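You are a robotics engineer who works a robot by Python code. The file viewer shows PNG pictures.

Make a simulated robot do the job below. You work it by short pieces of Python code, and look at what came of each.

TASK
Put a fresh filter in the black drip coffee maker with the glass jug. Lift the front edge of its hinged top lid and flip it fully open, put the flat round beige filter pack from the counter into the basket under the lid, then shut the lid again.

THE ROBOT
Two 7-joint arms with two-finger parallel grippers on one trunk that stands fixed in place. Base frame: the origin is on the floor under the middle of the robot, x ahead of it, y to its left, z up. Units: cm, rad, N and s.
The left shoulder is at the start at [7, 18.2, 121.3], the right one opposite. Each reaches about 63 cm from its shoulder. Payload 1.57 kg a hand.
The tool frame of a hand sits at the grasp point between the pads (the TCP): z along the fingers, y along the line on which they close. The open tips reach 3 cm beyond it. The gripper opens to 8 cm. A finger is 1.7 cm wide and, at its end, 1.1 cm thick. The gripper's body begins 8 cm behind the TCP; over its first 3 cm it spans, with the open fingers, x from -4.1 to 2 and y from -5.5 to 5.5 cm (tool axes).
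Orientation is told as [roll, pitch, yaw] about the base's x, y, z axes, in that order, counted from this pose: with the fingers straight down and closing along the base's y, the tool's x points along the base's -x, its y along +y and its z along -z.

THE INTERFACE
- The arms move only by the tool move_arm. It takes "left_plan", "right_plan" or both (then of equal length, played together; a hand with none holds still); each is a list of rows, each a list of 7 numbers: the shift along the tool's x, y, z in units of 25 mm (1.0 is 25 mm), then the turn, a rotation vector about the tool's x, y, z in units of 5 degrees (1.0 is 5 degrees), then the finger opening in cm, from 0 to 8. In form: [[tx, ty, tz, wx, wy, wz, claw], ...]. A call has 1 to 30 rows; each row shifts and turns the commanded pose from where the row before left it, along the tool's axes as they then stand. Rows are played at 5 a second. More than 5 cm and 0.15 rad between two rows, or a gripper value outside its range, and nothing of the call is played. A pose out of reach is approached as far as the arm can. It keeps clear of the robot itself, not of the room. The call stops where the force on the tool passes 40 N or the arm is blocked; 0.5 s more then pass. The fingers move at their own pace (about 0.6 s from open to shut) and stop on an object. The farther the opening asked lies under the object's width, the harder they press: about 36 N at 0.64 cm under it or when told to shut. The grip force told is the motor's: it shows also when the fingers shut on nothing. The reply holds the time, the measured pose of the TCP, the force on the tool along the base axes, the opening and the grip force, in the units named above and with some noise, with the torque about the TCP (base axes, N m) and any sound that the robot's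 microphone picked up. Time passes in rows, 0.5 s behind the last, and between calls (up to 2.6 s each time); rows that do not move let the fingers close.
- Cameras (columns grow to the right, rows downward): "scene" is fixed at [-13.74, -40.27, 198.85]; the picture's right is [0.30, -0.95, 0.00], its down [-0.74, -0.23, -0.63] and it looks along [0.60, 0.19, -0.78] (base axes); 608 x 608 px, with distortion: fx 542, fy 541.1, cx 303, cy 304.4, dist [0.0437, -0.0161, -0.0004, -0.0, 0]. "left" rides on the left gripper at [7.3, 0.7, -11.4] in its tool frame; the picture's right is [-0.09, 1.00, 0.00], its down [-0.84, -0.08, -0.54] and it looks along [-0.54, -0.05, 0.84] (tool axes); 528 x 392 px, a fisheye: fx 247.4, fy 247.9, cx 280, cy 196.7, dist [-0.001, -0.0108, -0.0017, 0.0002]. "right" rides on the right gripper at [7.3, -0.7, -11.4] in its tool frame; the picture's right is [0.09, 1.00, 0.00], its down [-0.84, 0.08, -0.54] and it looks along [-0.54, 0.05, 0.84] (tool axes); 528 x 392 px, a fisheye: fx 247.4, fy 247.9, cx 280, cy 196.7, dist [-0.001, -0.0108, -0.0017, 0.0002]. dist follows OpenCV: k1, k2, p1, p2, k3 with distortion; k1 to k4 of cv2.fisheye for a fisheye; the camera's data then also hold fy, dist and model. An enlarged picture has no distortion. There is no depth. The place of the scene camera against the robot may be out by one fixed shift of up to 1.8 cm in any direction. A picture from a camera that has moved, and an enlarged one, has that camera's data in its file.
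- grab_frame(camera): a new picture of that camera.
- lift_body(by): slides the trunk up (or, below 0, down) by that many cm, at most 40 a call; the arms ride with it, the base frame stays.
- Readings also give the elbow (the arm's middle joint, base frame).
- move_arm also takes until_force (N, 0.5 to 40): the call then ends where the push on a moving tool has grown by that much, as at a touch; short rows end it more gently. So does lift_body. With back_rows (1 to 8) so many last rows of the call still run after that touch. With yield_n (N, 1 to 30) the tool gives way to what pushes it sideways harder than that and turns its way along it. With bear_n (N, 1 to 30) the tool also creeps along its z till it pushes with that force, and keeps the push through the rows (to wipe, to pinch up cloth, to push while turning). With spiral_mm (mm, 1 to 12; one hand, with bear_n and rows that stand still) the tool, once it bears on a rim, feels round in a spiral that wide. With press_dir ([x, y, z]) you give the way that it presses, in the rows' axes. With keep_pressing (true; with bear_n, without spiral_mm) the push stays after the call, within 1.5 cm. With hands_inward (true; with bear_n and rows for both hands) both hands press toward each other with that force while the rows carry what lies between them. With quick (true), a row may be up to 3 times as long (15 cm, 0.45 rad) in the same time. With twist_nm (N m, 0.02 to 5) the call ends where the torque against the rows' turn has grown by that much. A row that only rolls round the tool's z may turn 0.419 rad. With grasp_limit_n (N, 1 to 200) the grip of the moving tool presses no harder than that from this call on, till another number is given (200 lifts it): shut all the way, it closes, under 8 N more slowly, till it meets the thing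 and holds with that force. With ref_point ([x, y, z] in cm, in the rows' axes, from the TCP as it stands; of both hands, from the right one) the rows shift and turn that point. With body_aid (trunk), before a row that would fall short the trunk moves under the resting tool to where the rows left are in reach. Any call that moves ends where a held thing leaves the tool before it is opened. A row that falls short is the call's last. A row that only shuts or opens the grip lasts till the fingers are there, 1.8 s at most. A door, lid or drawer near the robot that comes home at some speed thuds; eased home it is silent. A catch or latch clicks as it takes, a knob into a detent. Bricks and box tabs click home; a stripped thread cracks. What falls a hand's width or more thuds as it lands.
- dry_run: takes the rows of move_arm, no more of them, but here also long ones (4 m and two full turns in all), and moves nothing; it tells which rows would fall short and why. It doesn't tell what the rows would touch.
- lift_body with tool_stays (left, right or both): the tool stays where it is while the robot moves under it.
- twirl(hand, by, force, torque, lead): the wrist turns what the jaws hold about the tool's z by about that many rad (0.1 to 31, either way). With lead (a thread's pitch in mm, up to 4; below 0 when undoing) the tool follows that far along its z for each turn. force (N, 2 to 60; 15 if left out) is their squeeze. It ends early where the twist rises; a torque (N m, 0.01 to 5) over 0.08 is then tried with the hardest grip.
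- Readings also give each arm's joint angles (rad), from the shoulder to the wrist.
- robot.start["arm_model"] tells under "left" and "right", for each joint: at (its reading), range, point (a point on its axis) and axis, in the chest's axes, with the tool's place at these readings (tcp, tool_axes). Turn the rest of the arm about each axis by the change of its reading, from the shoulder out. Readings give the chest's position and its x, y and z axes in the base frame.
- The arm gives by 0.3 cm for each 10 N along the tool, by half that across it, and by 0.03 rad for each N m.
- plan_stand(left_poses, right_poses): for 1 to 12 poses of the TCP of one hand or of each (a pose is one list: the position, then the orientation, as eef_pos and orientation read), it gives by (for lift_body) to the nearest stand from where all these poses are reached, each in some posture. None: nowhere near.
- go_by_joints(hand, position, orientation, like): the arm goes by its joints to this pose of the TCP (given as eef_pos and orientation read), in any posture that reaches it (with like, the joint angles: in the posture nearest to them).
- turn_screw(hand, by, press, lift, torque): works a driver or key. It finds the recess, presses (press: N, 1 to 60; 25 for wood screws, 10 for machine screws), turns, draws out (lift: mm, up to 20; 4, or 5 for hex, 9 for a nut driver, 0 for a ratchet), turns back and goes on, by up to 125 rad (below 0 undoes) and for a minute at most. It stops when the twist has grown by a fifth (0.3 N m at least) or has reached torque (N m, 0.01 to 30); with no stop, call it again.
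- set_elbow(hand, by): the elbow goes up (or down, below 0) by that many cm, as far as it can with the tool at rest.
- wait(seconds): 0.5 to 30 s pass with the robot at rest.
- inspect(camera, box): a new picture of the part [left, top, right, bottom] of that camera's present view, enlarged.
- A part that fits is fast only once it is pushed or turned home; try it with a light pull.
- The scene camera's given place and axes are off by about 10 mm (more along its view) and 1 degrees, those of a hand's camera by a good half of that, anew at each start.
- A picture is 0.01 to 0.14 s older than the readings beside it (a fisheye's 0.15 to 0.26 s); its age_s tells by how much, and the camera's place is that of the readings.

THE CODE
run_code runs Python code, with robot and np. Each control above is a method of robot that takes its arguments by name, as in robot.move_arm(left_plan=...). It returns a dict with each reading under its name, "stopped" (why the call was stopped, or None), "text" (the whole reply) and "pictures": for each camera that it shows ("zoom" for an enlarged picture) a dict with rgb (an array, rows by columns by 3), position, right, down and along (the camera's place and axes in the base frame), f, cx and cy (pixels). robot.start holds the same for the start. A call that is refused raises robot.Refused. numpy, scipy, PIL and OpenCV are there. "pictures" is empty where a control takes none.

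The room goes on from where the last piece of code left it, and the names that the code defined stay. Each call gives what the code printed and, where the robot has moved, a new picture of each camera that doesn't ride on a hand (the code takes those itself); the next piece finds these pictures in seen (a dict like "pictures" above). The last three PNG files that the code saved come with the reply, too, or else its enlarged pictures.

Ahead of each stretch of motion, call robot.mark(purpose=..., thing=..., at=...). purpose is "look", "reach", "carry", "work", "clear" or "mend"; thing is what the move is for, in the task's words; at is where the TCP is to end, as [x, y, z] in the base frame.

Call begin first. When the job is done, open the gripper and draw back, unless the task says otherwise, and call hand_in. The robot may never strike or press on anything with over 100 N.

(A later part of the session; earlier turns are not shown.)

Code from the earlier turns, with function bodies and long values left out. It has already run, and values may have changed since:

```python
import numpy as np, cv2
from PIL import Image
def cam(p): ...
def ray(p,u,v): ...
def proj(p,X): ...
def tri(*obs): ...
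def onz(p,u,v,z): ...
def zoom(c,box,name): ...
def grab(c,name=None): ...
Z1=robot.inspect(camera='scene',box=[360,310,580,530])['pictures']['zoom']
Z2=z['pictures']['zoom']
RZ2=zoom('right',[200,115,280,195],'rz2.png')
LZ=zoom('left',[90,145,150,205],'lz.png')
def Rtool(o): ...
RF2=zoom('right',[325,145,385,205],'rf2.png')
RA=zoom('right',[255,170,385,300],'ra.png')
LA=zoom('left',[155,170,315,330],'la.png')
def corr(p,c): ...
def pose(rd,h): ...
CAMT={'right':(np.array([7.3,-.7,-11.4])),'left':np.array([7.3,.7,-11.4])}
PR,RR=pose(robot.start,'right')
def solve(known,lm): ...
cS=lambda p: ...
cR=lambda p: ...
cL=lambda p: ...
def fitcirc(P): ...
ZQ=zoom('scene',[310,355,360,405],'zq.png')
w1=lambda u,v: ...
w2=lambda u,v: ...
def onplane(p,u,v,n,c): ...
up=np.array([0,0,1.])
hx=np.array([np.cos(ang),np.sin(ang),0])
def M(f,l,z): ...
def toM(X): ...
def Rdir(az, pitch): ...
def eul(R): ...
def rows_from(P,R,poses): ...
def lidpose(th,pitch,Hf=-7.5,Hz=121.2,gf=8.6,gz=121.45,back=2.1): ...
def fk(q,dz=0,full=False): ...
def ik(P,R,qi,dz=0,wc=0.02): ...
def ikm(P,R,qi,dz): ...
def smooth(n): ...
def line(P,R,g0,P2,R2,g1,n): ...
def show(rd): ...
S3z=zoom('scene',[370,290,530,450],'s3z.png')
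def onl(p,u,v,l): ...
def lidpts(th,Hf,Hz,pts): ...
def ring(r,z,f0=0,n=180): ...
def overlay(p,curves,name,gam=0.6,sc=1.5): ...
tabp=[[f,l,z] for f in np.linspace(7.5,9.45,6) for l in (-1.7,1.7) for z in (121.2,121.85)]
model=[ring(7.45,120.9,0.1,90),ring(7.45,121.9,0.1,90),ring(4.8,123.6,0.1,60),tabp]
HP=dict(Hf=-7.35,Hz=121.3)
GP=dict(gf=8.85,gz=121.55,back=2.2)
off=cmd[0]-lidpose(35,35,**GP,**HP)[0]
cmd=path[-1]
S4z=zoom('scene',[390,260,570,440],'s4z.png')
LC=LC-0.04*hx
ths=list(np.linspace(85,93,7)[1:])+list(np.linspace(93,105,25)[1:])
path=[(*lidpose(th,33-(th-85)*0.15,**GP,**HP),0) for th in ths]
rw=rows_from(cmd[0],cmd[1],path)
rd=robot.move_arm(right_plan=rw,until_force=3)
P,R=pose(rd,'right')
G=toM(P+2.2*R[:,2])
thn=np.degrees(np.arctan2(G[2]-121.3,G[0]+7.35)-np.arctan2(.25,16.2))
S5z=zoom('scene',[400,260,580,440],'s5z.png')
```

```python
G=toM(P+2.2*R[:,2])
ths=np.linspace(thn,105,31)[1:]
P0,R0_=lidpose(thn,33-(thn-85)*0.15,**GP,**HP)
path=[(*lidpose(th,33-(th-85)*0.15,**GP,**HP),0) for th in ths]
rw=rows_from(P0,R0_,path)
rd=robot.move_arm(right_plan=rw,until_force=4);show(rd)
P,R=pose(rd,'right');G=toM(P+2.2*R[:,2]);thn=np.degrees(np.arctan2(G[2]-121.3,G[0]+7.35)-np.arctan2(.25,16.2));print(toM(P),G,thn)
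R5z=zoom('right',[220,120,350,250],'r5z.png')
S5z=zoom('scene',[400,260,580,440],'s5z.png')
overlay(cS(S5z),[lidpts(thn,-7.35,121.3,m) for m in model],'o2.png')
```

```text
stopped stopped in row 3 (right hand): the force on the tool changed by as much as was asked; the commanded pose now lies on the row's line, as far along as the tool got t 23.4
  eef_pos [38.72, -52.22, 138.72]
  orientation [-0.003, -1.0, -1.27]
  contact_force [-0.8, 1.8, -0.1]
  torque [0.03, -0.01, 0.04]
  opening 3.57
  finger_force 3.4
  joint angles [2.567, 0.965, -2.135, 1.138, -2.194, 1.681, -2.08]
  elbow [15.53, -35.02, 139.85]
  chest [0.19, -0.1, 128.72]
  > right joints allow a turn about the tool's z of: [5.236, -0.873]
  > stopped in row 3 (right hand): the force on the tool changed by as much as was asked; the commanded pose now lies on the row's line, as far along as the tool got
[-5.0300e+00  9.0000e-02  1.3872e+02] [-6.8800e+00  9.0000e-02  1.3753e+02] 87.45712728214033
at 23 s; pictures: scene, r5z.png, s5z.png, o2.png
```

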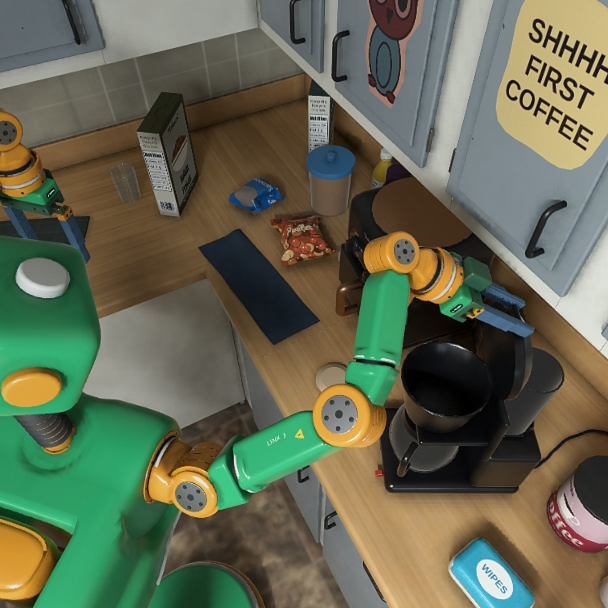

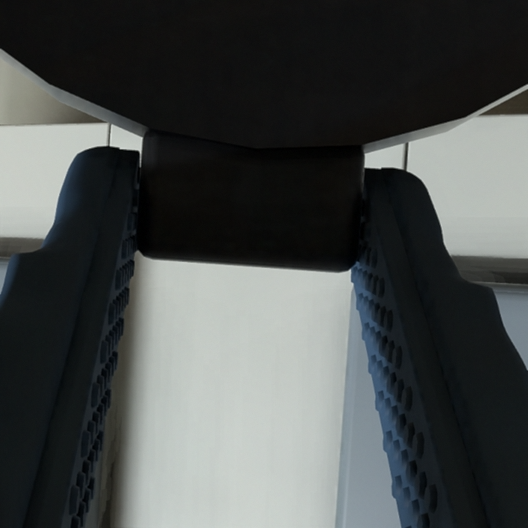

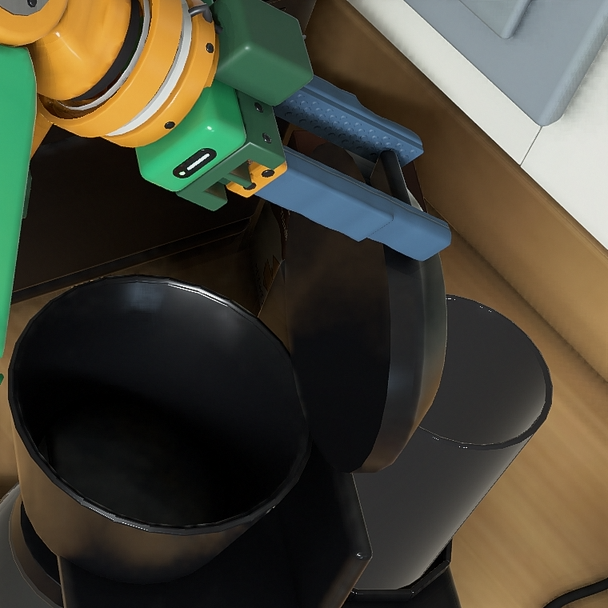

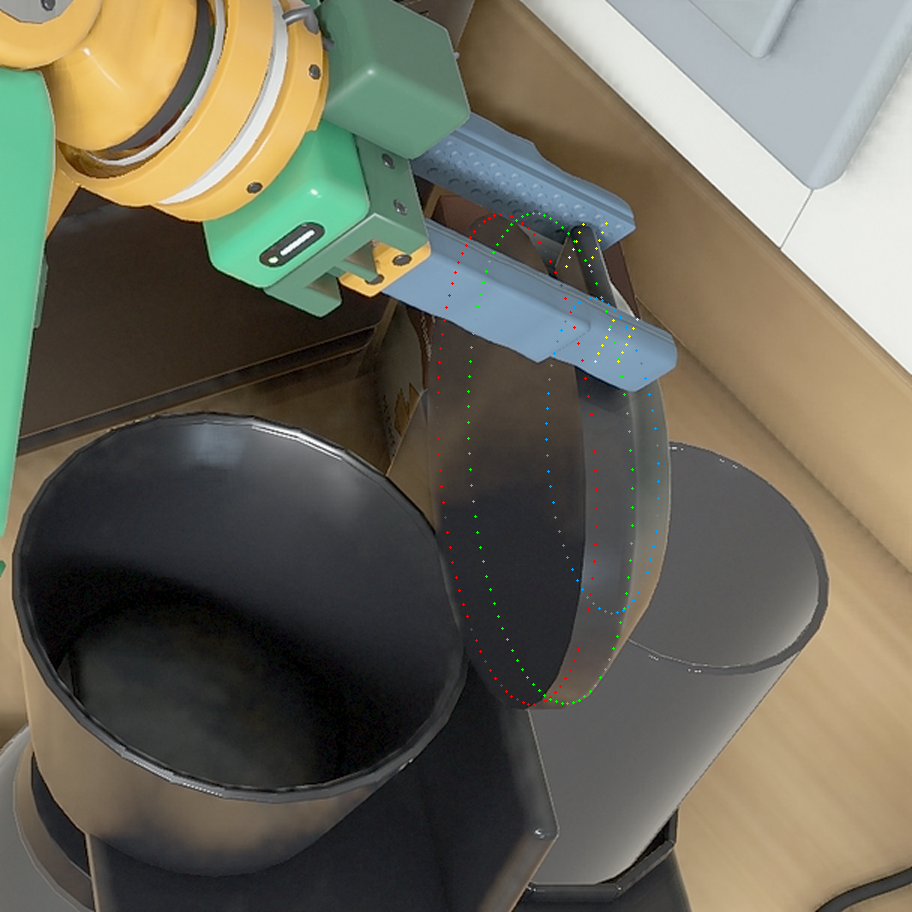

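```python
Popen,Ropen=P.copy(),R.copy();qopen=np.array(rd['right_joint angles'])
Z1b=robot.inspect(camera='scene',box=[360,310,580,530])['pictures']['zoom']
a=cv2.cvtColor(Z1['rgb'],cv2.COLOR_RGB2GRAY).astype(np.float32)[400:520,30:520];b=cv2.cvtColor(Z1b['rgb'],cv2.COLOR_RGB2GRAY).astype(np.float32)[400:520,30:520]
print('machine shift px',cv2.phaseCorrelate(a,b))
vq=[(69,270),(90,211),(133,158),(190,125),(256,107),(327,107),(396,127),(455,163),(498,212),(522,271),(525,332),(507,391),(465,445),(408,484),(341,501),(262,501),(195,479),(133,440),(91,388),(69,329)]
V=np.array([onz(cS(ZQ),*q,91.7) for q in vq]);c,r_,e=fitcirc(V);print(c,r_,e)
an=np.degrees(np.arctan2(V[:,1]-c[1],V[:,0]-c[0]));va=np.degrees(np.angle(np.exp(1j*np.radians(an*20)).mean()))/20;print('vertex angle mod 18',va)
SBk=zoom('scene',[395,335,505,445],'sbk.png')
overlay(cS(SBk),[lidpts(0,0,0,ring(7.3,120.7,0.1,90)),lidpts(0,0,0,ring(5.2,112.3,0.1,50)),lidpts(0,0,0,ring(5.7,111.3,0.1,50))],'o3.png',gam=0.45)
```

```text
machine shift px ((0.057346255786001166, -0.054135626593293296), 0.9731917605717977)
[ 48.23 -26.35] 4.32 0.03
vertex angle mod 18 6.9966061756645574
at 23 s; pictures: sbk.png, o3.png
```

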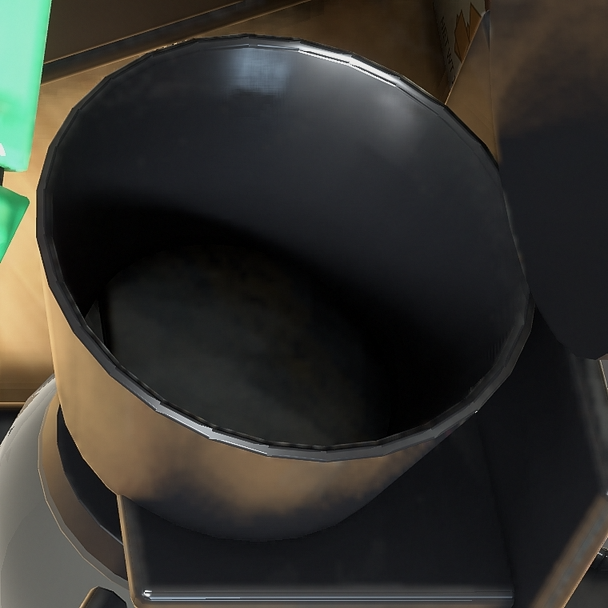

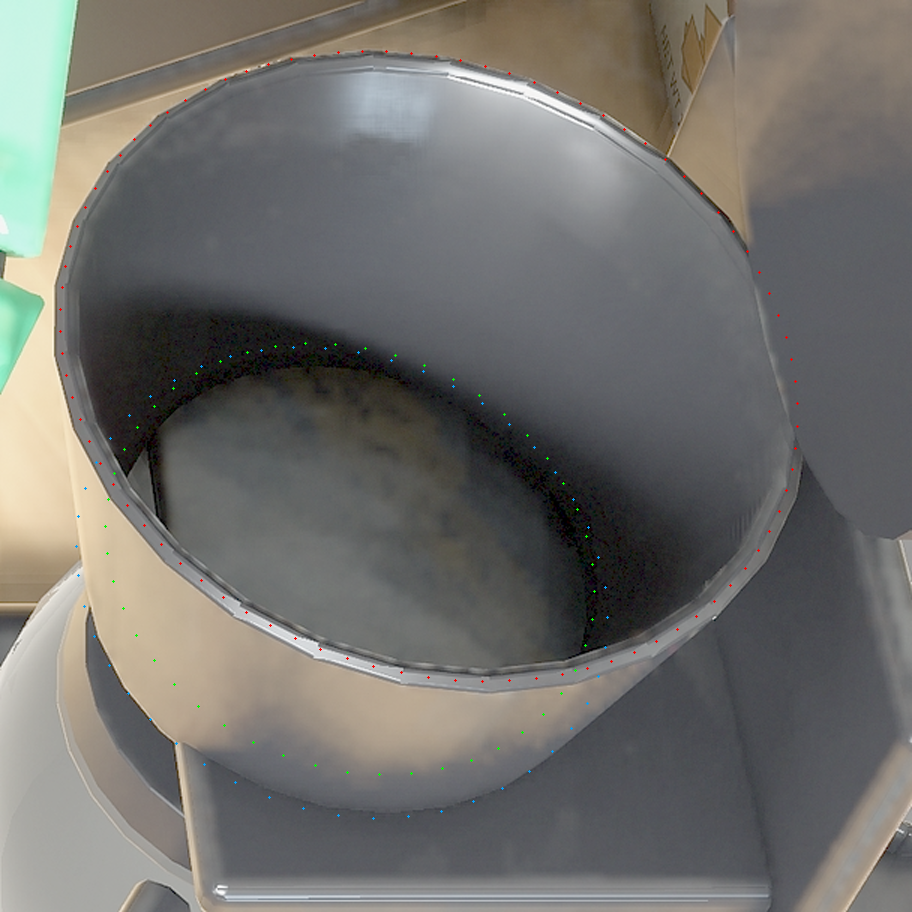

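```python
from scipy.interpolate import CubicSpline, PchipInterpolator
# finger thickness profile from the hand camera
for q in [(147,172),(230,180),(275,215),(345,335),(400,395),(468,418),(527,515)]:
    o,d=ray(cR(RF2),*q);o=RR.T@(o-PR);d=RR.T@d
    print(q,[(o+d*(x-o[0])/d[0]).round(2) for x in (0.8,0.3)])
def spline(way,n,ease=True):
    # way: list of (P, az, pitch, opening)
    W=np.array([[*p,a,b,g] for p,a,b,g in way],float)
    seg=np.linalg.norm(np.diff(W[:,:3],axis=0),axis=1)+0.12*np.linalg.norm(np.diff(W[:,3:5],axis=0),axis=1)
    s=np.r_[0,np.cumsum(seg)]/seg.sum();f=PchipInterpolator(s,W)
    return [(v[:3],Rdir(v[3],v[4]),float(np.clip(v[5],0,8))) for v in f(smooth(n))]
FC=np.array([48.2,-26.35,91.65]);AZ=-20;PT=70
def filtpose(d,zt,back=0,c=None,az=AZ):
    c=FC if c is None else c
    R=Rdir(az,PT);u=np.array([np.cos(np.radians(az)),np.sin(np.radians(az)),0])
    corner=np.array([c[0],c[1],zt])+u*(d+np.tan(np.radians(90-PT))*(c[2]-zt))
    return corner-0.82*R[:,0]-(3+back)*R[:,2],R
Ppre,Rpre=filtpose(2.5,91.05,back=6)
pit=np.degrees(np.arcsin(-Ropen[2,2]));print(pit,Ppre)
way=[(Popen,-73,pit,5.0),(Popen-4*Ropen[:,2],-72,pit+1,5.5),(np.array([39.5,-36.5,136]),-55,45,7),(np.array([43,-27.5,120]),-30,62,8),(Ppre-6*Rpre[:,2],AZ,PT,8),(Ppre,AZ,PT,8)]
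path=[(Popen,Ropen,5.0)]*2+spline(way,28)
rw=rows_from(Popen,Ropen,path)
A=np.array(rw);print(np.linalg.norm(A[:,:3],axis=1).max()*2.5,np.radians(np.linalg.norm(A[:,3:6],axis=1).max()*5))
print(robot.dry_run(right_plan=rw)['text'])
def gpts(P,R,g):
    L=[[x,s*(g/2+t),z] for x in (-.85,.85) for s in (-1,1) for t,z in ((0,3),(1.1,3),(1.9,0),(1.9,-7))]
    L+=[[x,y,z] for x in (-4.1,2) for y in (-6,0,6) for z in (-8,-12)]+[[x,y,z] for x in (5,9.5) for y in (-3,2) for z in (-10,-14)]
    return P+np.array(L)@R.T
for P_,R_,g in path[2::2]:
    Gm=np.array([toM(x) for x in gpts(P_,R_,g)])
    dr=np.hypot(Gm[:,0],Gm[:,1])-7.6;dz=Gm[:,2]-121
    db=np.where((dr>0)&(dz>0),np.hypot(dr,dz),np.maximum(dr,dz)).min()
    print(P_.round(1),'basket',round(db,1),'xmax',gpts(P_,R_,g)[:,0].max().round(1))
```

```text
(147, 172) [array([0.8 , 4.01, 2.91]), array([0.3 , 4.38, 4.06])]
(230, 180) [array([0.8 , 4.7 , 2.87]), array([0.3 , 5.12, 4.01])]
(275, 215) [array([0.8 , 4.91, 2.24]), array([0.3 , 5.34, 3.34])]
(345, 335) [array([0.8 , 4.87, 0.28]), array([0.3 , 5.3 , 1.23])]
(400, 395) [array([ 0.8 ,  5.  , -0.53]), array([0.3 , 5.44, 0.35])]
(468, 418) [array([ 0.8 ,  5.38, -0.78]), array([0.3 , 5.86, 0.08])]
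(527, 515) [array([ 0.8 ,  5.34, -1.92]), array([ 0.3 ,  5.81, -1.15])]
32.70405493580915 [ 48.58597762 -26.49048436  99.7876901 ]
3.1552908166287432 0.08919335107530996
every row is in reach
[ 38.6 -52.  138.9] basket 15.4 xmax 43.1
[ 38.1 -50.6 140.2] basket 16.8 xmax 42.5
[ 37.8 -48.  140.8] basket 17.4 xmax 42.4
[ 38.1 -44.  139.9] basket 16.4 xmax 43.1
[ 38.9 -39.3 137.8] basket 14.2 xmax 44.1
[ 39.8 -35.4 135. ] basket 11.3 xmax 45.1
[ 40.7 -31.9 130.7] basket 7.7 xmax 46.0
[ 41.9 -29.1 125.2] basket 6.2 xmax 46.7
[ 43.1 -27.4 119.7] basket 7.4 xmax 47.5
[ 44.3 -26.5 114.3] basket 8.6 xmax 48.3
[ 45.6 -25.9 109.2] basket 9.5 xmax 49.2
[ 46.8 -25.8 105. ] basket 10.1 xmax 50.3
[ 47.9 -26.1 101.8] basket 10.2 xmax 51.3
[ 48.5 -26.4 100. ] basket 10.0 xmax 52.0
at 23 s; pictures: scene
```

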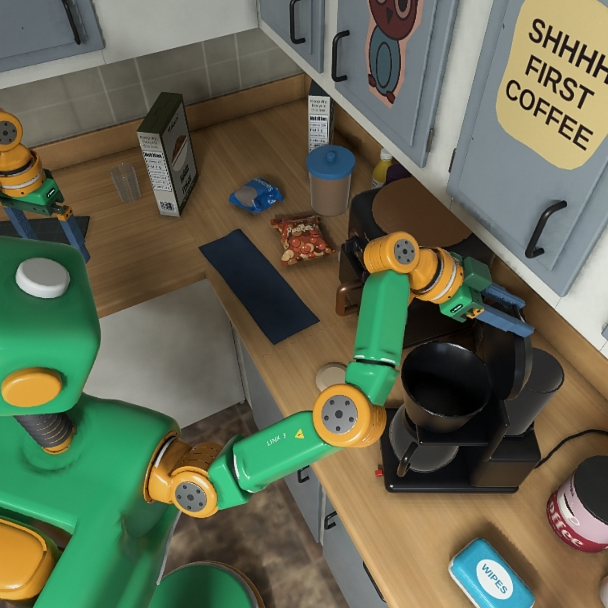

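```python
Pc=Popen-4*Ropen[:,2]
robot.mark(purpose='clear',thing='hinged top lid',at=[float(v) for v in Pc])
p1=[(Popen,Ropen,5.0)]*2+line(Popen,Ropen,5.0,Pc,Ropen,5.5,4)
rd=robot.move_arm(right_plan=rows_from(Popen,Ropen,p1));show(rd)
S6z=zoom('scene',[400,260,580,440],'s6z.png')
lid_same=np.abs(S6z['rgb'][300:470,330:440].astype(float)-S5z['rgb'][300:470,330:440]).mean();print('lid picture change',lid_same)
if lid_same<15 and rd['stopped'] is None:
    robot.mark(purpose='reach',thing='flat round beige filter pack',at=[float(v) for v in Ppre])
    way=[(Pc,-73,pit,5.5)]+way[2:]
    p2=spline(way,22)
    rd=robot.move_arm(right_plan=rows_from(Pc,Ropen,p2));show(rd)
    cmd=p2[-1]
    R7=grab('right','r7.png');R7z=zoom('right',[195,70,365,240],'r7z.png')
```

```text
stopped None t 25.2
  eef_pos [37.71, -49.28, 140.88]
  orientation [-0.005, -1.005, -1.27]
  contact_force [0.7, 0.3, 0.9]
  torque [0.02, -0.01, -0.02]
  opening 5.59
  finger_force 0.0
  joint angles [2.627, 0.922, -2.108, 1.22, -2.173, 1.808, -2.049]
  elbow [15.34, -34.44, 140.95]
  chest [0.31, -0.24, 128.94]
  > right joints allow a turn about the tool's z of: [5.236, -1.047]
lid picture change 0.8305882352941176
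stopped None t 30.6
  eef_pos [48.47, -27.0, 99.65]
  orientation [-0.004, -0.356, -0.349]
  contact_force [-0.4, 0.0, 0.1]
  torque [0.0, -0.02, 0.02]
  opening 7.79
  finger_force 0.0
  joint angles [1.597, 0.745, -2.068, 1.309, -1.766, 0.911, -2.08]
  elbow [24.46, -31.46, 127.86]
  chest [0.45, -0.06, 128.54]
  > right joints allow a turn about the tool's z of: [5.236, -0.873]
at 31 s; pictures: scene, s6z.png, r7.png, r7z.png
```

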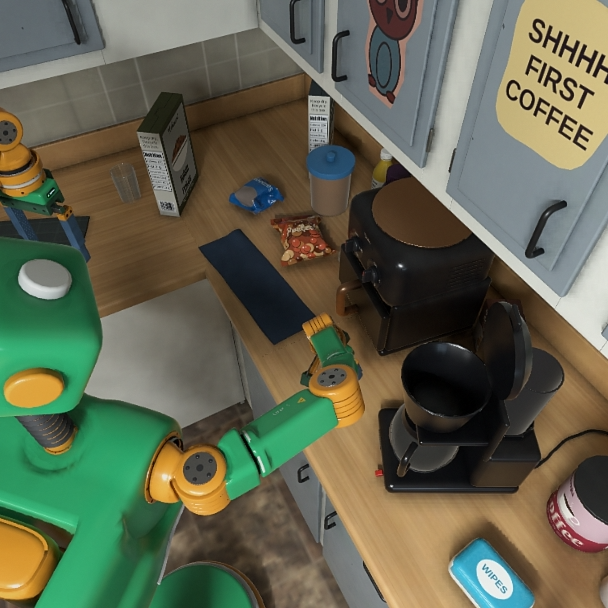

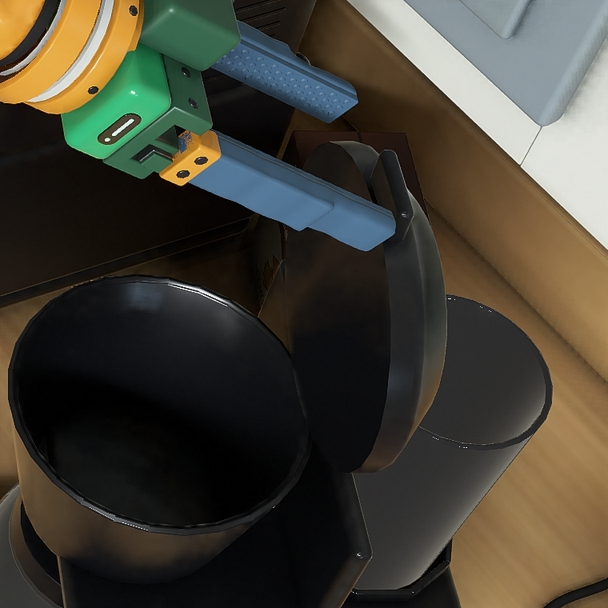

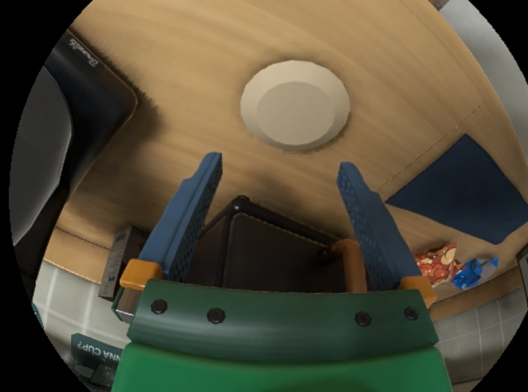

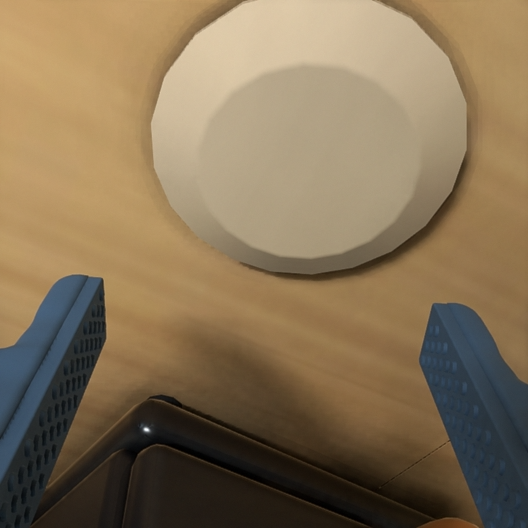

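```python
R7y=zoom('right',[230,42,360,172],'r7y.png')
P7,R7t=pose(rd,'right')
im=R7y['rgb'].astype(float)
# the pack is less saturated than the wood
hsv=cv2.cvtColor(R7y['rgb'],cv2.COLOR_RGB2HSV);m=(cv2.GaussianBlur(hsv[...,1],(0,0),1)<118).astype(np.uint8)
cs,_=cv2.findContours(m,cv2.RETR_EXTERNAL,cv2.CHAIN_APPROX_NONE);ct=max(cs,key=cv2.contourArea)[:,0]
hull=cv2.convexHull(ct)[:,0]
vis=R7y['rgb'].copy();cv2.polylines(vis,[hull],True,(255,0,0),1);Image.fromarray(vis).save('r7m.png')
for z in (91.3,91.5,91.7,91.9): print(z,fitcirc([onz(cR(R7y),*q,z) for q in ct[::8]]))
print(tri((cR(R7z),310,161),(cS(Z2),271,292.5),(cL(LZ),262,293),(cR(RZ2),265,283)))
print(tri((cR(R7),389,203),(cR(RA),61,161),(cL(LA),68,153)),tri((cR(R7),465,133),(cR(RA),204,43),(cL(LA),122,54)))
```

```text
91.3 (array([ 48.12, -26.14]), np.float64(5.3), np.float64(1.9))
91.5 (array([ 48.  , -26.11]), np.float64(5.24), np.float64(1.87))
91.7 (array([ 47.88, -26.09]), np.float64(5.18), np.float64(1.85))
91.9 (array([ 47.76, -26.06]), np.float64(5.12), np.float64(1.83))
(array([ 48.15, -26.23,  92.5 ]), [0.27, 0.14, 0.04, 0.11])
(array([ 63.57, -18.09,  91.51]), [0.27, 0.37, 0.14]) (array([53.84, -9.74, 91.05]), [0.15, 0.11, 0.08])
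at 31 s; pictures: r7y.png, r7m.png
```

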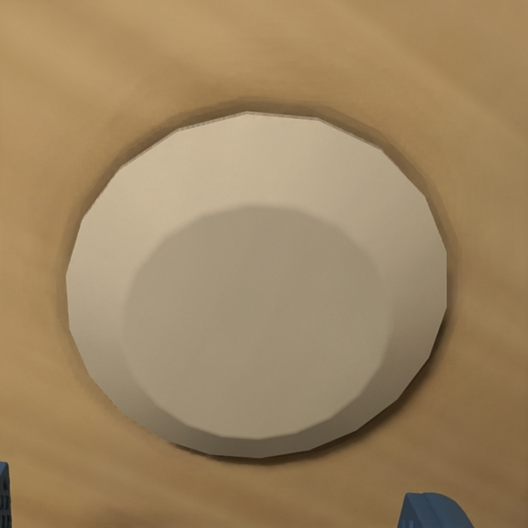

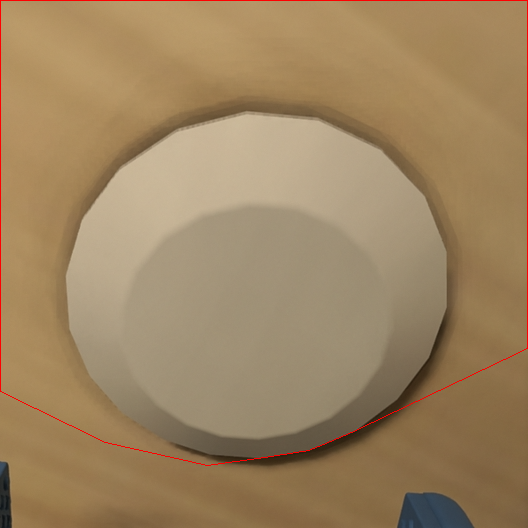

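```python
vv=[(66,276),(82,220),(121,169),(180,130),(248,113),(319,119),(381,149),(425,196),(447,252),(447,307),(429,357),(398,399),(356,431),(309,451),(259,458),(209,454),(163,438),(121,412),(89,375),(69,328)]
ti=[(122,318),(133,270),(165,232),(205,211),(256,204),(305,211),(352,238),(381,275),(391,320),(381,365),(350,405),(305,431),(258,438),(210,432),(165,408),(133,365)]
for z in (91.3,91.5,91.7,91.9):
    V=np.array([onz(cR(R7y),*q,z) for q in vv]);c,r_,e=fitcirc(V)
    an=np.degrees(np.arctan2(V[:,1]-c[1],V[:,0]-c[0]));print(z,c,r_,e,np.degrees(np.angle(np.exp(1j*np.radians(an*20)).mean()))/20)
for z in (92.2,92.4,92.6,92.8): print(z,fitcirc([onz(cR(R7y),*q,z) for q in ti]))
print(P7,R7y['position'],P7+R7t@CAMT['right'])
print(proj(cR(R7z),[P7+R7t@[.8,-3.895,3],P7+R7t@[-.8,-3.895,3],P7+R7t@[.8,3.895,3],P7+R7t@[-.8,3.895,3]]))
```

```text
91.3 [ 48.84 -26.18] 4.46 0.04 6.779953591312423
91.5 [ 48.71 -26.15] 4.4 0.03 6.766198415100625
91.7 [ 48.58 -26.13] 4.35 0.03 6.765489073514658
91.9 [ 48.45 -26.1 ] 4.3 0.03 6.798565842694289
92.2 (array([ 48.73, -26.15]), np.float64(3.05), np.float64(0.07))
92.4 (array([ 48.59, -26.12]), np.float64(3.01), np.float64(0.07))
92.6 (array([ 48.46, -26.09]), np.float64(2.98), np.float64(0.07))
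92.8 (array([ 48.32, -26.06]), np.float64(2.94), np.float64(0.07))
[ 48.47 -27.    99.65] [ 38.16 -23.75 108.02] [ 38.08185197 -23.91617341 107.79348783]
[[107.43345978 279.43744031]
 [110.61736796 338.87700212]
 [429.90639211 302.60893589]
 [416.66281388 359.74922394]]
at 31 s; pictures: none, as the robot has not moved
```

```python
A1=zoom('right',[180,140,240,200],'a1.png');A2=zoom('right',[325,145,385,205],'a2.png')
```

```text
at 31 s; pictures: a1.png, a2.png
```

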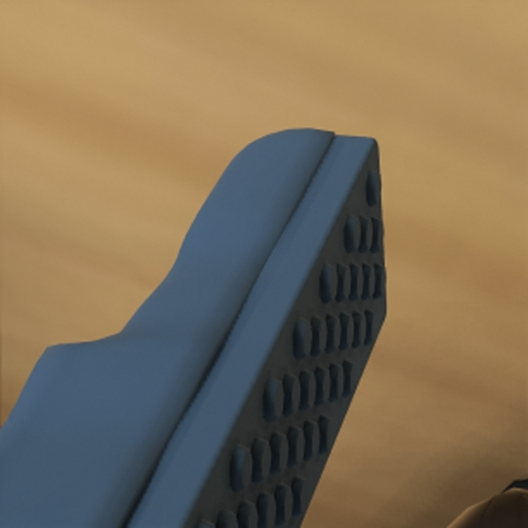

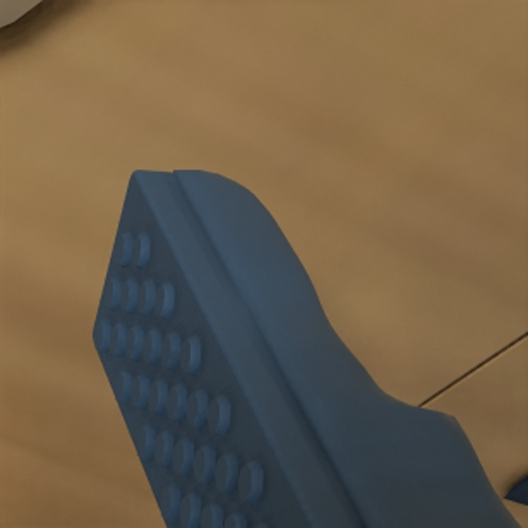

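```python
FC=np.array([48.42,-26.12,91.78])
Pa,Ra=filtpose(2.55,91.1);Pb,_=filtpose(1.35,91.1)
robot.mark(purpose='reach',thing='flat round beige filter pack',at=[float(v) for v in Pb])
Pm=Pa-2.5*Ra[:,2]
p1=[]
for i,s in enumerate(np.linspace(0,1,9)[1:]):
    e=1-(1-s)**1.6
    Pi=P7+(Pa-P7)*e
    lat=Ra[:,1]*((Pa-Pi)@Ra[:,1])*min(1,2*s)
    p1.append((Pi+lat,Ra,7.4 if i==0 else 8.0))
p1+=line(Pa,Ra,8,Pb,Ra,8,5)
rd=robot.move_arm(right_plan=rows_from(P7,R7t,p1),until_force=8);show(rd)
print(Pb)
R8a=zoom('right',[190,60,380,250],'r8a.png')
```

```text
stopped None t 34.5
  eef_pos [50.12, -26.52, 94.09]
  orientation [0.001, -0.351, -0.35]
  contact_force [1.8, -0.5, 3.4]
  torque [0.06, -0.13, -0.1]
  opening 8.01
  finger_force 0.2
  joint angles [1.389, 0.581, -2.037, 0.984, -1.71, 0.777, -2.194]
  elbow [25.61, -28.47, 123.88]
  chest [0.5, -0.08, 128.54]
  > right joints allow a turn about the tool's z of: [5.236, -0.698]
[ 49.68105554 -26.57898668  94.19953438]
at 34 s; pictures: scene, r8a.png
```

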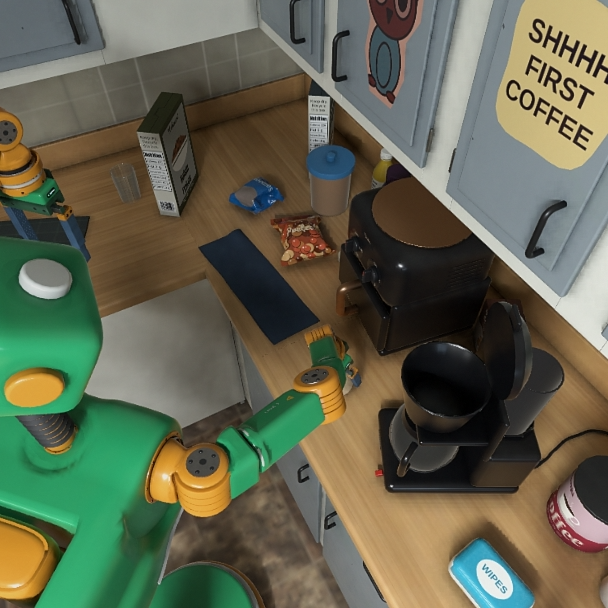

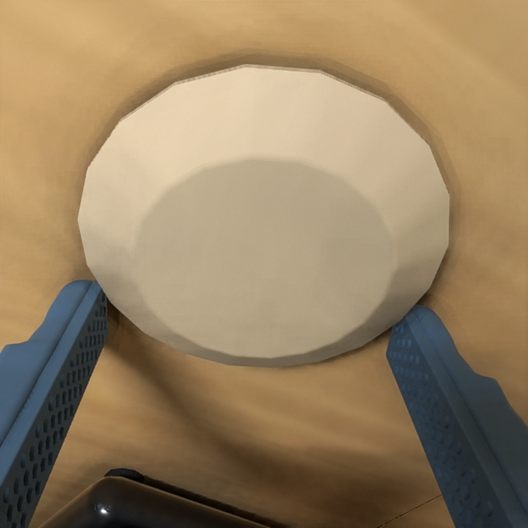

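```python
P8,R8t=pose(rd,'right')
R8b=zoom('right',[200,70,370,240],'r8b.png')
R8l=zoom('right',[200,130,250,180],'r8l.png');R8r=zoom('right',[320,140,370,190],'r8r.png')
vv8=[(78,219),(88,166),(119,119),(176,83),(247,66),(321,71),(386,101),(429,146),(449,201),(449,251),(430,291)]
for z in (91.5,91.7,91.9):
    V=np.array([onz(cR(R8a),*q,z) for q in vv8]);c,r_,e=fitcirc(V)
    u=np.array([np.cos(np.radians(AZ)),np.sin(np.radians(AZ)),0]);corner=P8+R8t@[.82,0,3]
    ed=corner-R8t[:,2]*(z-corner[2])/0.94
    print(z,c,r_,e,'d',((ed-[*c,z])@u).round(2),'lat',((ed-[*c,z])@R8t[:,1]).round(2),'corner z',corner[2].round(2))
```

```text
91.5 [ 48.51 -26.1 ] 4.48 0.05 d 1.73 lat 0.16 corner z 90.99
91.7 [ 48.35 -26.05] 4.4 0.05 d 1.83 lat 0.17 corner z 90.99
91.9 [ 48.18 -26.01] 4.32 0.05 d 1.93 lat 0.19 corner z 90.99
at 34 s; pictures: r8b.png, r8l.png, r8r.png
```

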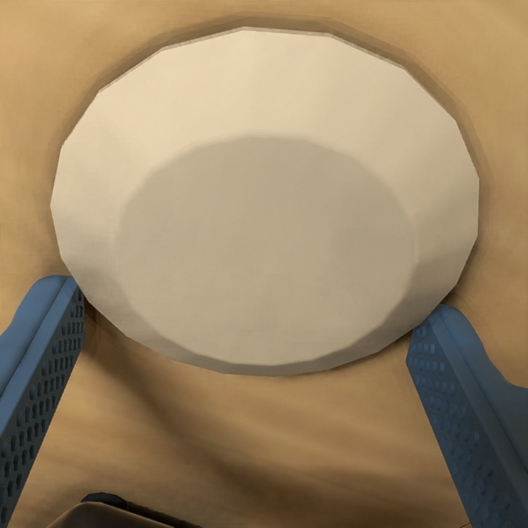

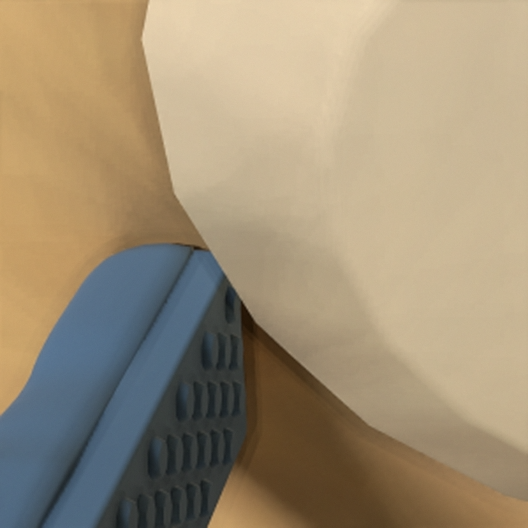

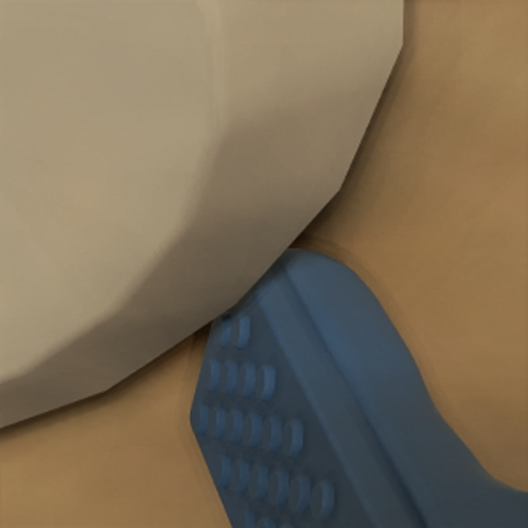

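```python
def toF(X): 
    X=np.array(X)-P8;return np.array([X@u,X@R8t[:,1],X[2]+P8[2]]).round(2)
for z in (91.8,91.95):
    print(z,[toF(onz(cR(R8l),*q,z)) for q in [(143,38),(175,193),(255,323),(369,425)]])
    print(z,[toF(onz(cR(R8r),*q,z)) for q in [(403,44),(340,189),(232,307),(106,391)]])
    for s,Z in ((-1,R8l),(1,R8r)):
        corner=P8+R8t@[.8,4*s,3];ed=corner-R8t[:,2]*(z-corner[2])/0.94;print(toF(corner),toF(ed),proj(cR(Z),[corner,ed]).round(0).tolist())
    V=np.array([onz(cR(R8a),*q,z) for q in vv8]+[onz(cR(R8l),*q,z) for q in [(175,193),(255,323),(369,425)]]+[onz(cR(R8r),*q,z) for q in [(232,307),(106,391)]]);c,r_,e=fitcirc(V);print(toF([*c,z]),r_,e)
```

```text
91.8 [array([-2.55, -4.46, 91.8 ]), array([-1.2 , -4.45, 91.8 ]), array([ 7.00e-02, -4.02e+00,  9.18e+01]), array([ 1.16, -3.22, 91.8 ])]
91.8 [array([-2.64,  4.1 , 91.8 ]), array([-1.3 ,  4.11, 91.8 ]), array([ 0.  ,  3.67, 91.8 ]), array([ 1.1 ,  2.92, 91.8 ])]
[ 0.28 -4.   90.99] [-2.00e-02 -4.00e+00  9.18e+01] [[278.0, 271.0], [257.0, 315.0]]
[ 0.28  4.   91.  ] [-1.00e-02  4.00e+00  9.18e+01] [[250.0, 262.0], [274.0, 309.0]]
[-1.94 -0.18 91.8 ] 4.34 0.05
91.95 [array([-2.67, -4.42, 91.95]), array([-1.33, -4.4 , 91.95]), array([-8.000e-02, -3.980e+00,  9.195e+01]), array([ 0.99, -3.19, 91.95])]
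91.95 [array([-2.77,  4.03, 91.95]), array([-1.44,  4.04, 91.95]), array([-0.14,  3.61, 91.95]), array([ 0.94,  2.86, 91.95])]
[ 0.28 -4.   90.99] [-7.000e-02 -4.000e+00  9.195e+01] [[278.0, 271.0], [253.0, 324.0]]
[ 0.28  4.   91.  ] [-6.000e-02  4.000e+00  9.195e+01] [[250.0, 262.0], [278.0, 318.0]]
[-2.06 -0.19 91.95] 4.28 0.04
at 34 s; pictures: none, as the robot has not moved
```

```python
Z8=zoom('scene',[290,330,390,430],'z8.png')
def topview(p,z,c,half=12,n=600):
    xs=np.linspace(-half,half,n);X,Y=np.meshgrid(xs,xs)
    W=np.stack([c[0]+X.ravel(),c[1]-Y.ravel(),np.full(n*n,z)],1)
    uv=proj(p,W).astype(np.float32).reshape(n,n,2);return cv2.remap(p['rgb'],uv[...,0],uv[...,1],cv2.INTER_CUBIC)
R8=grab('right')
a=topview(cR(R7),91.0,FC,18);b=topview(cR(R8),91.0,FC,18)
Image.fromarray(np.hstack([a,b])).save('tv.png')
```

```text
at 34 s; pictures: z8.png, tv.png
```

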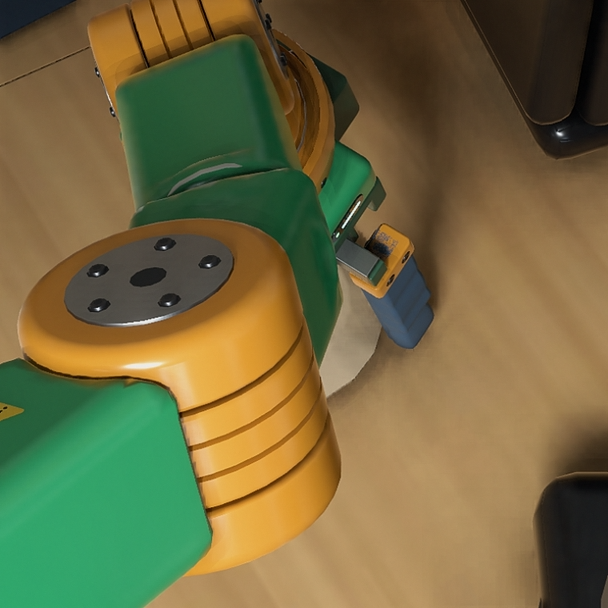

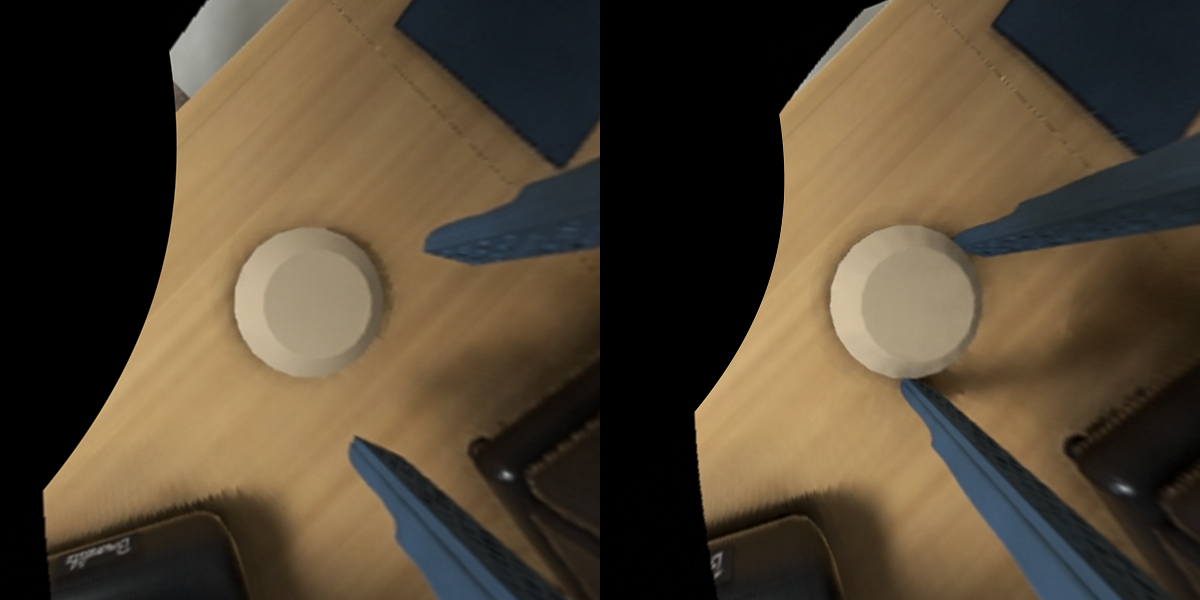

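```python
Z9=zoom('scene',[310,355,360,405],'z9.png')
a=ZQ['rgb'][280:540,380:608];b=Z9['rgb'][280:540,380:608]
Image.fromarray(cv2.resize(np.hstack([a,b,((a.astype(int)+b)//2).astype(np.uint8)]),None,fx=2,fy=2,interpolation=cv2.INTER_CUBIC)).save('cmp.png')
```

```text
at 34 s; pictures: z9.png, cmp.png
```

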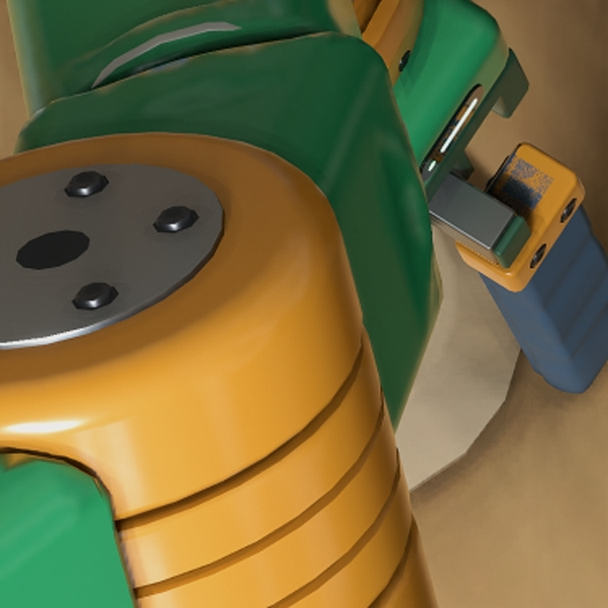

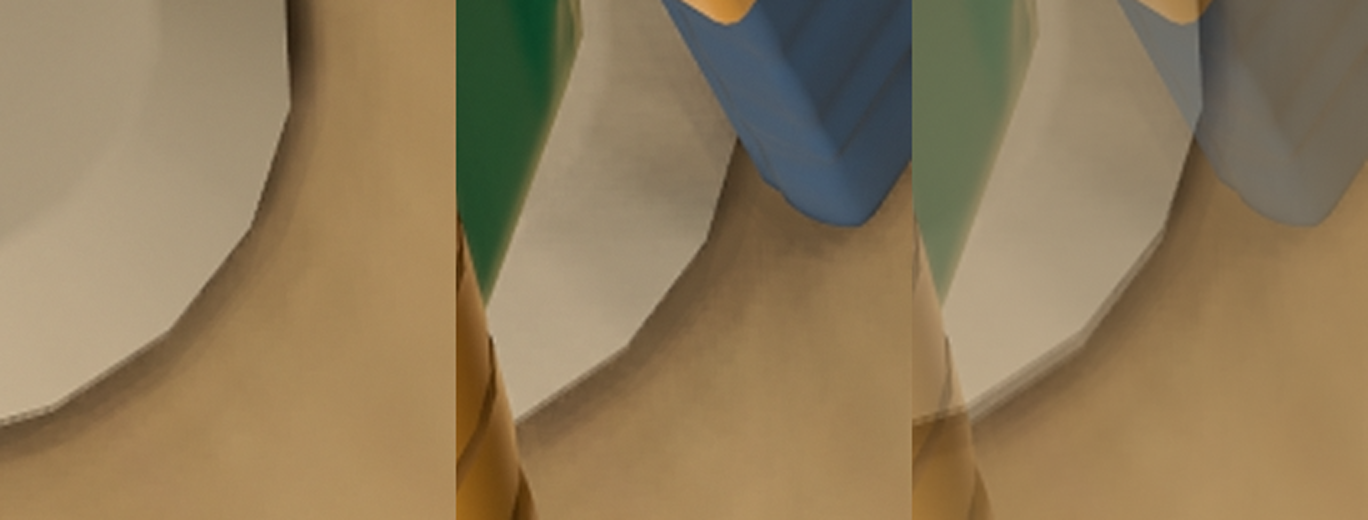

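```python
Pb2=Pb+0.14*up-0.3*u
p1=[(Pb+0.14*up-0.15*u,Ra,8),(Pb2,Ra,8),(Pb2,Ra,8),(Pb2,Ra,0)]
rd=robot.move_arm(right_plan=rows_from(Pb,Ra,p1),grasp_limit_n=8);show(rd)
R9b=zoom('right',[200,70,370,240],'r9b.png')
Z9=zoom('scene',[310,355,360,405],'z9.png')
```

```text
stopped None t 38.1
  eef_pos [49.48, -26.46, 94.22]
  orientation [0.0, -0.346, -0.347]
  contact_force [-0.7, 0.5, 1.4]
  torque [-0.01, -0.03, 0.02]
  opening 4.98
  finger_force 5.1
  joint angles [1.396, 0.592, -2.039, 1.009, -1.714, 0.784, -2.187]
  elbow [25.96, -28.64, 124.22]
  chest [0.41, -0.03, 128.54]
  > right joints allow a turn about the tool's z of: [5.236, -0.698]
at 38 s; pictures: scene, r9b.png, z9.png
```

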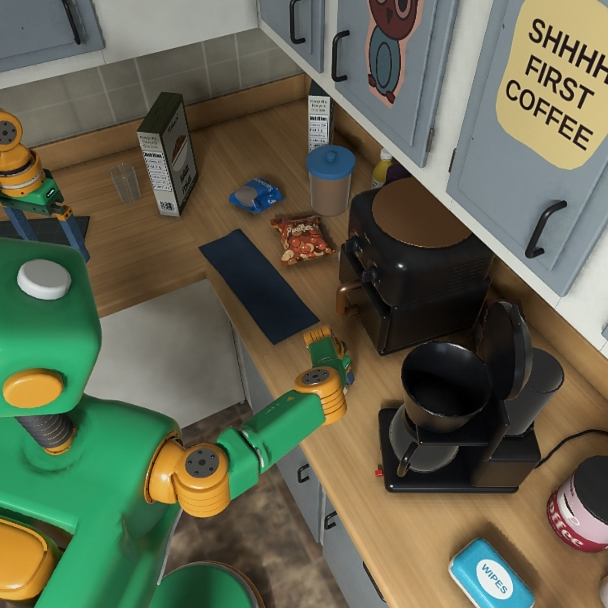

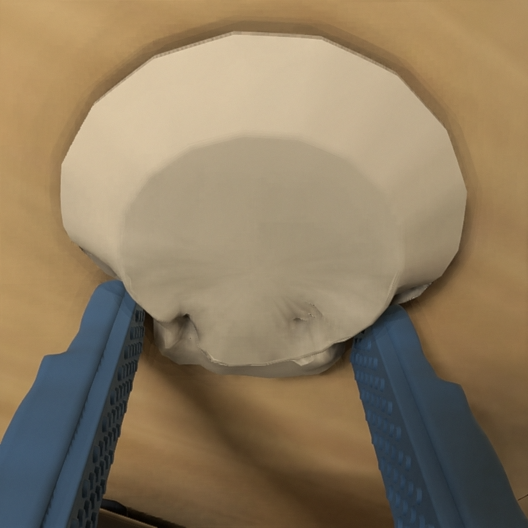

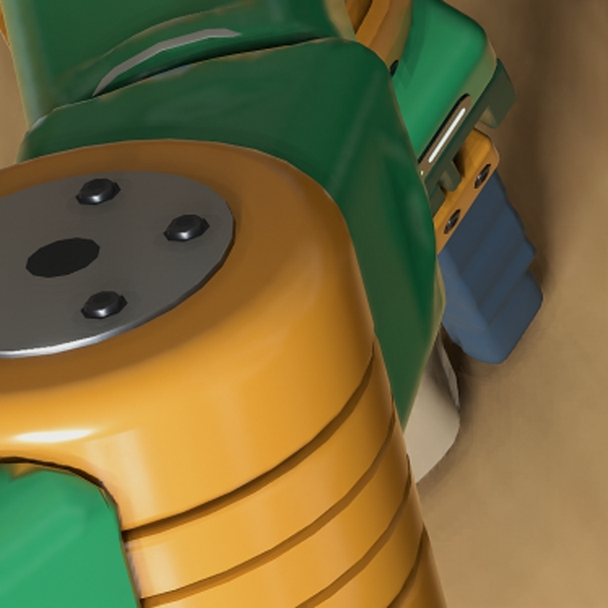

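```python
g=robot.grab_frame(camera='right');print(g['text'])
R9c=zoom('right',[200,70,370,240],'r9c.png')
```

```text
taken
at 38 s; pictures: r9c.png
```

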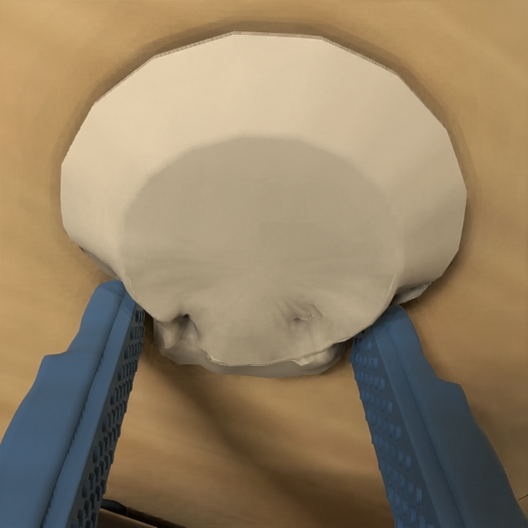

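```python
robot.mark(purpose='carry',thing='flat round beige filter pack',at=[float(v) for v in M(0,0,117.5)])
Pl=Pb2+np.array([-1.0,0.0,6.5])
p1=line(Pb2,Ra,0,Pl,Ra,0,7)
rd=robot.move_arm(right_plan=rows_from(Pb2,Ra,p1));show(rd)
R10=zoom('right',[200,70,370,240],'r10.png')
L10=grab('left','l10.png')
Z10=zoom('scene',[310,335,380,405],'z10.png')
```

```text
stopped None t 40.0
  eef_pos [48.39, -26.52, 100.79]
  orientation [0.002, -0.35, -0.345]
  contact_force [0.7, 0.0, 0.2]
  torque [0.02, 0.01, -0.02]
  opening 3.14
  finger_force 3.9
  joint angles [1.648, 0.745, -2.096, 1.337, -1.73, 0.923, -2.084]
  elbow [24.45, -31.41, 128.95]
  chest [0.45, -0.11, 128.74]
  > right joints allow a turn about the tool's z of: [5.061, -0.873]
at 42 s; pictures: scene, r10.png, l10.png, z10.png
```

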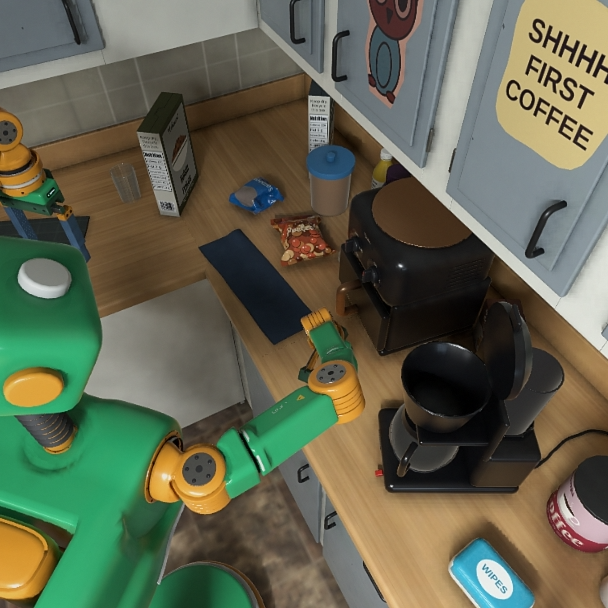

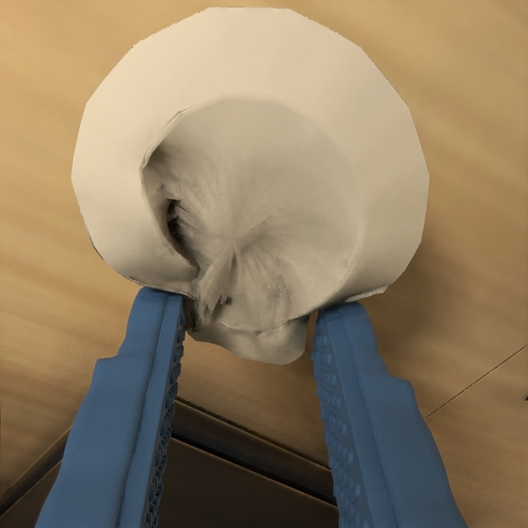

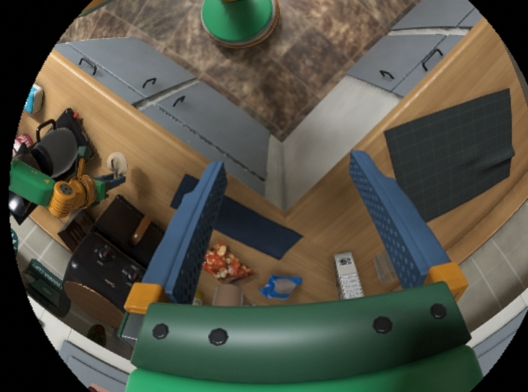

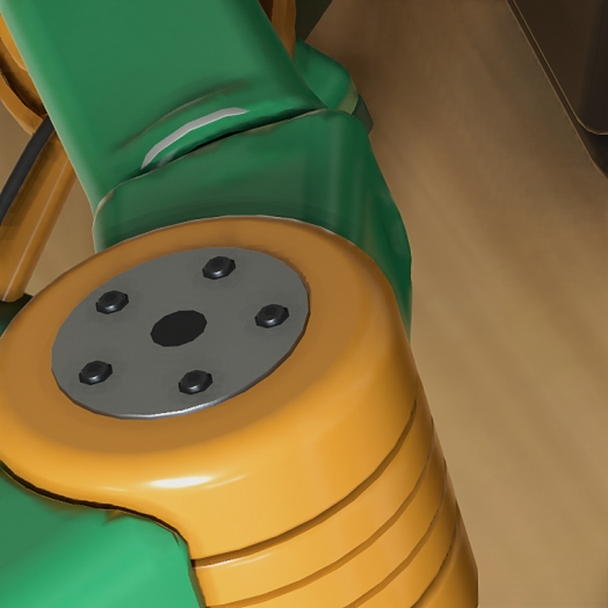

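```python
L11=zoom('left',[95,145,140,190],'l11.png')
R11=zoom('right',[200,60,370,230],'r11.png')
print(cam(L11))
```

```text
{'position': array([ 26.41,  18.83, 148.57]), 'right': array([ 0.0888,  0.996 , -0.0014]), 'down': array([ 0.8365, -0.0738,  0.543 ]), 'along': array([ 0.5408, -0.0494, -0.8397]), 'f': 1666.4, 'cx': 1588.3, 'cy': 510.9, 'age_s': 0.23}
at 43 s; pictures: l11.png, r11.png
```

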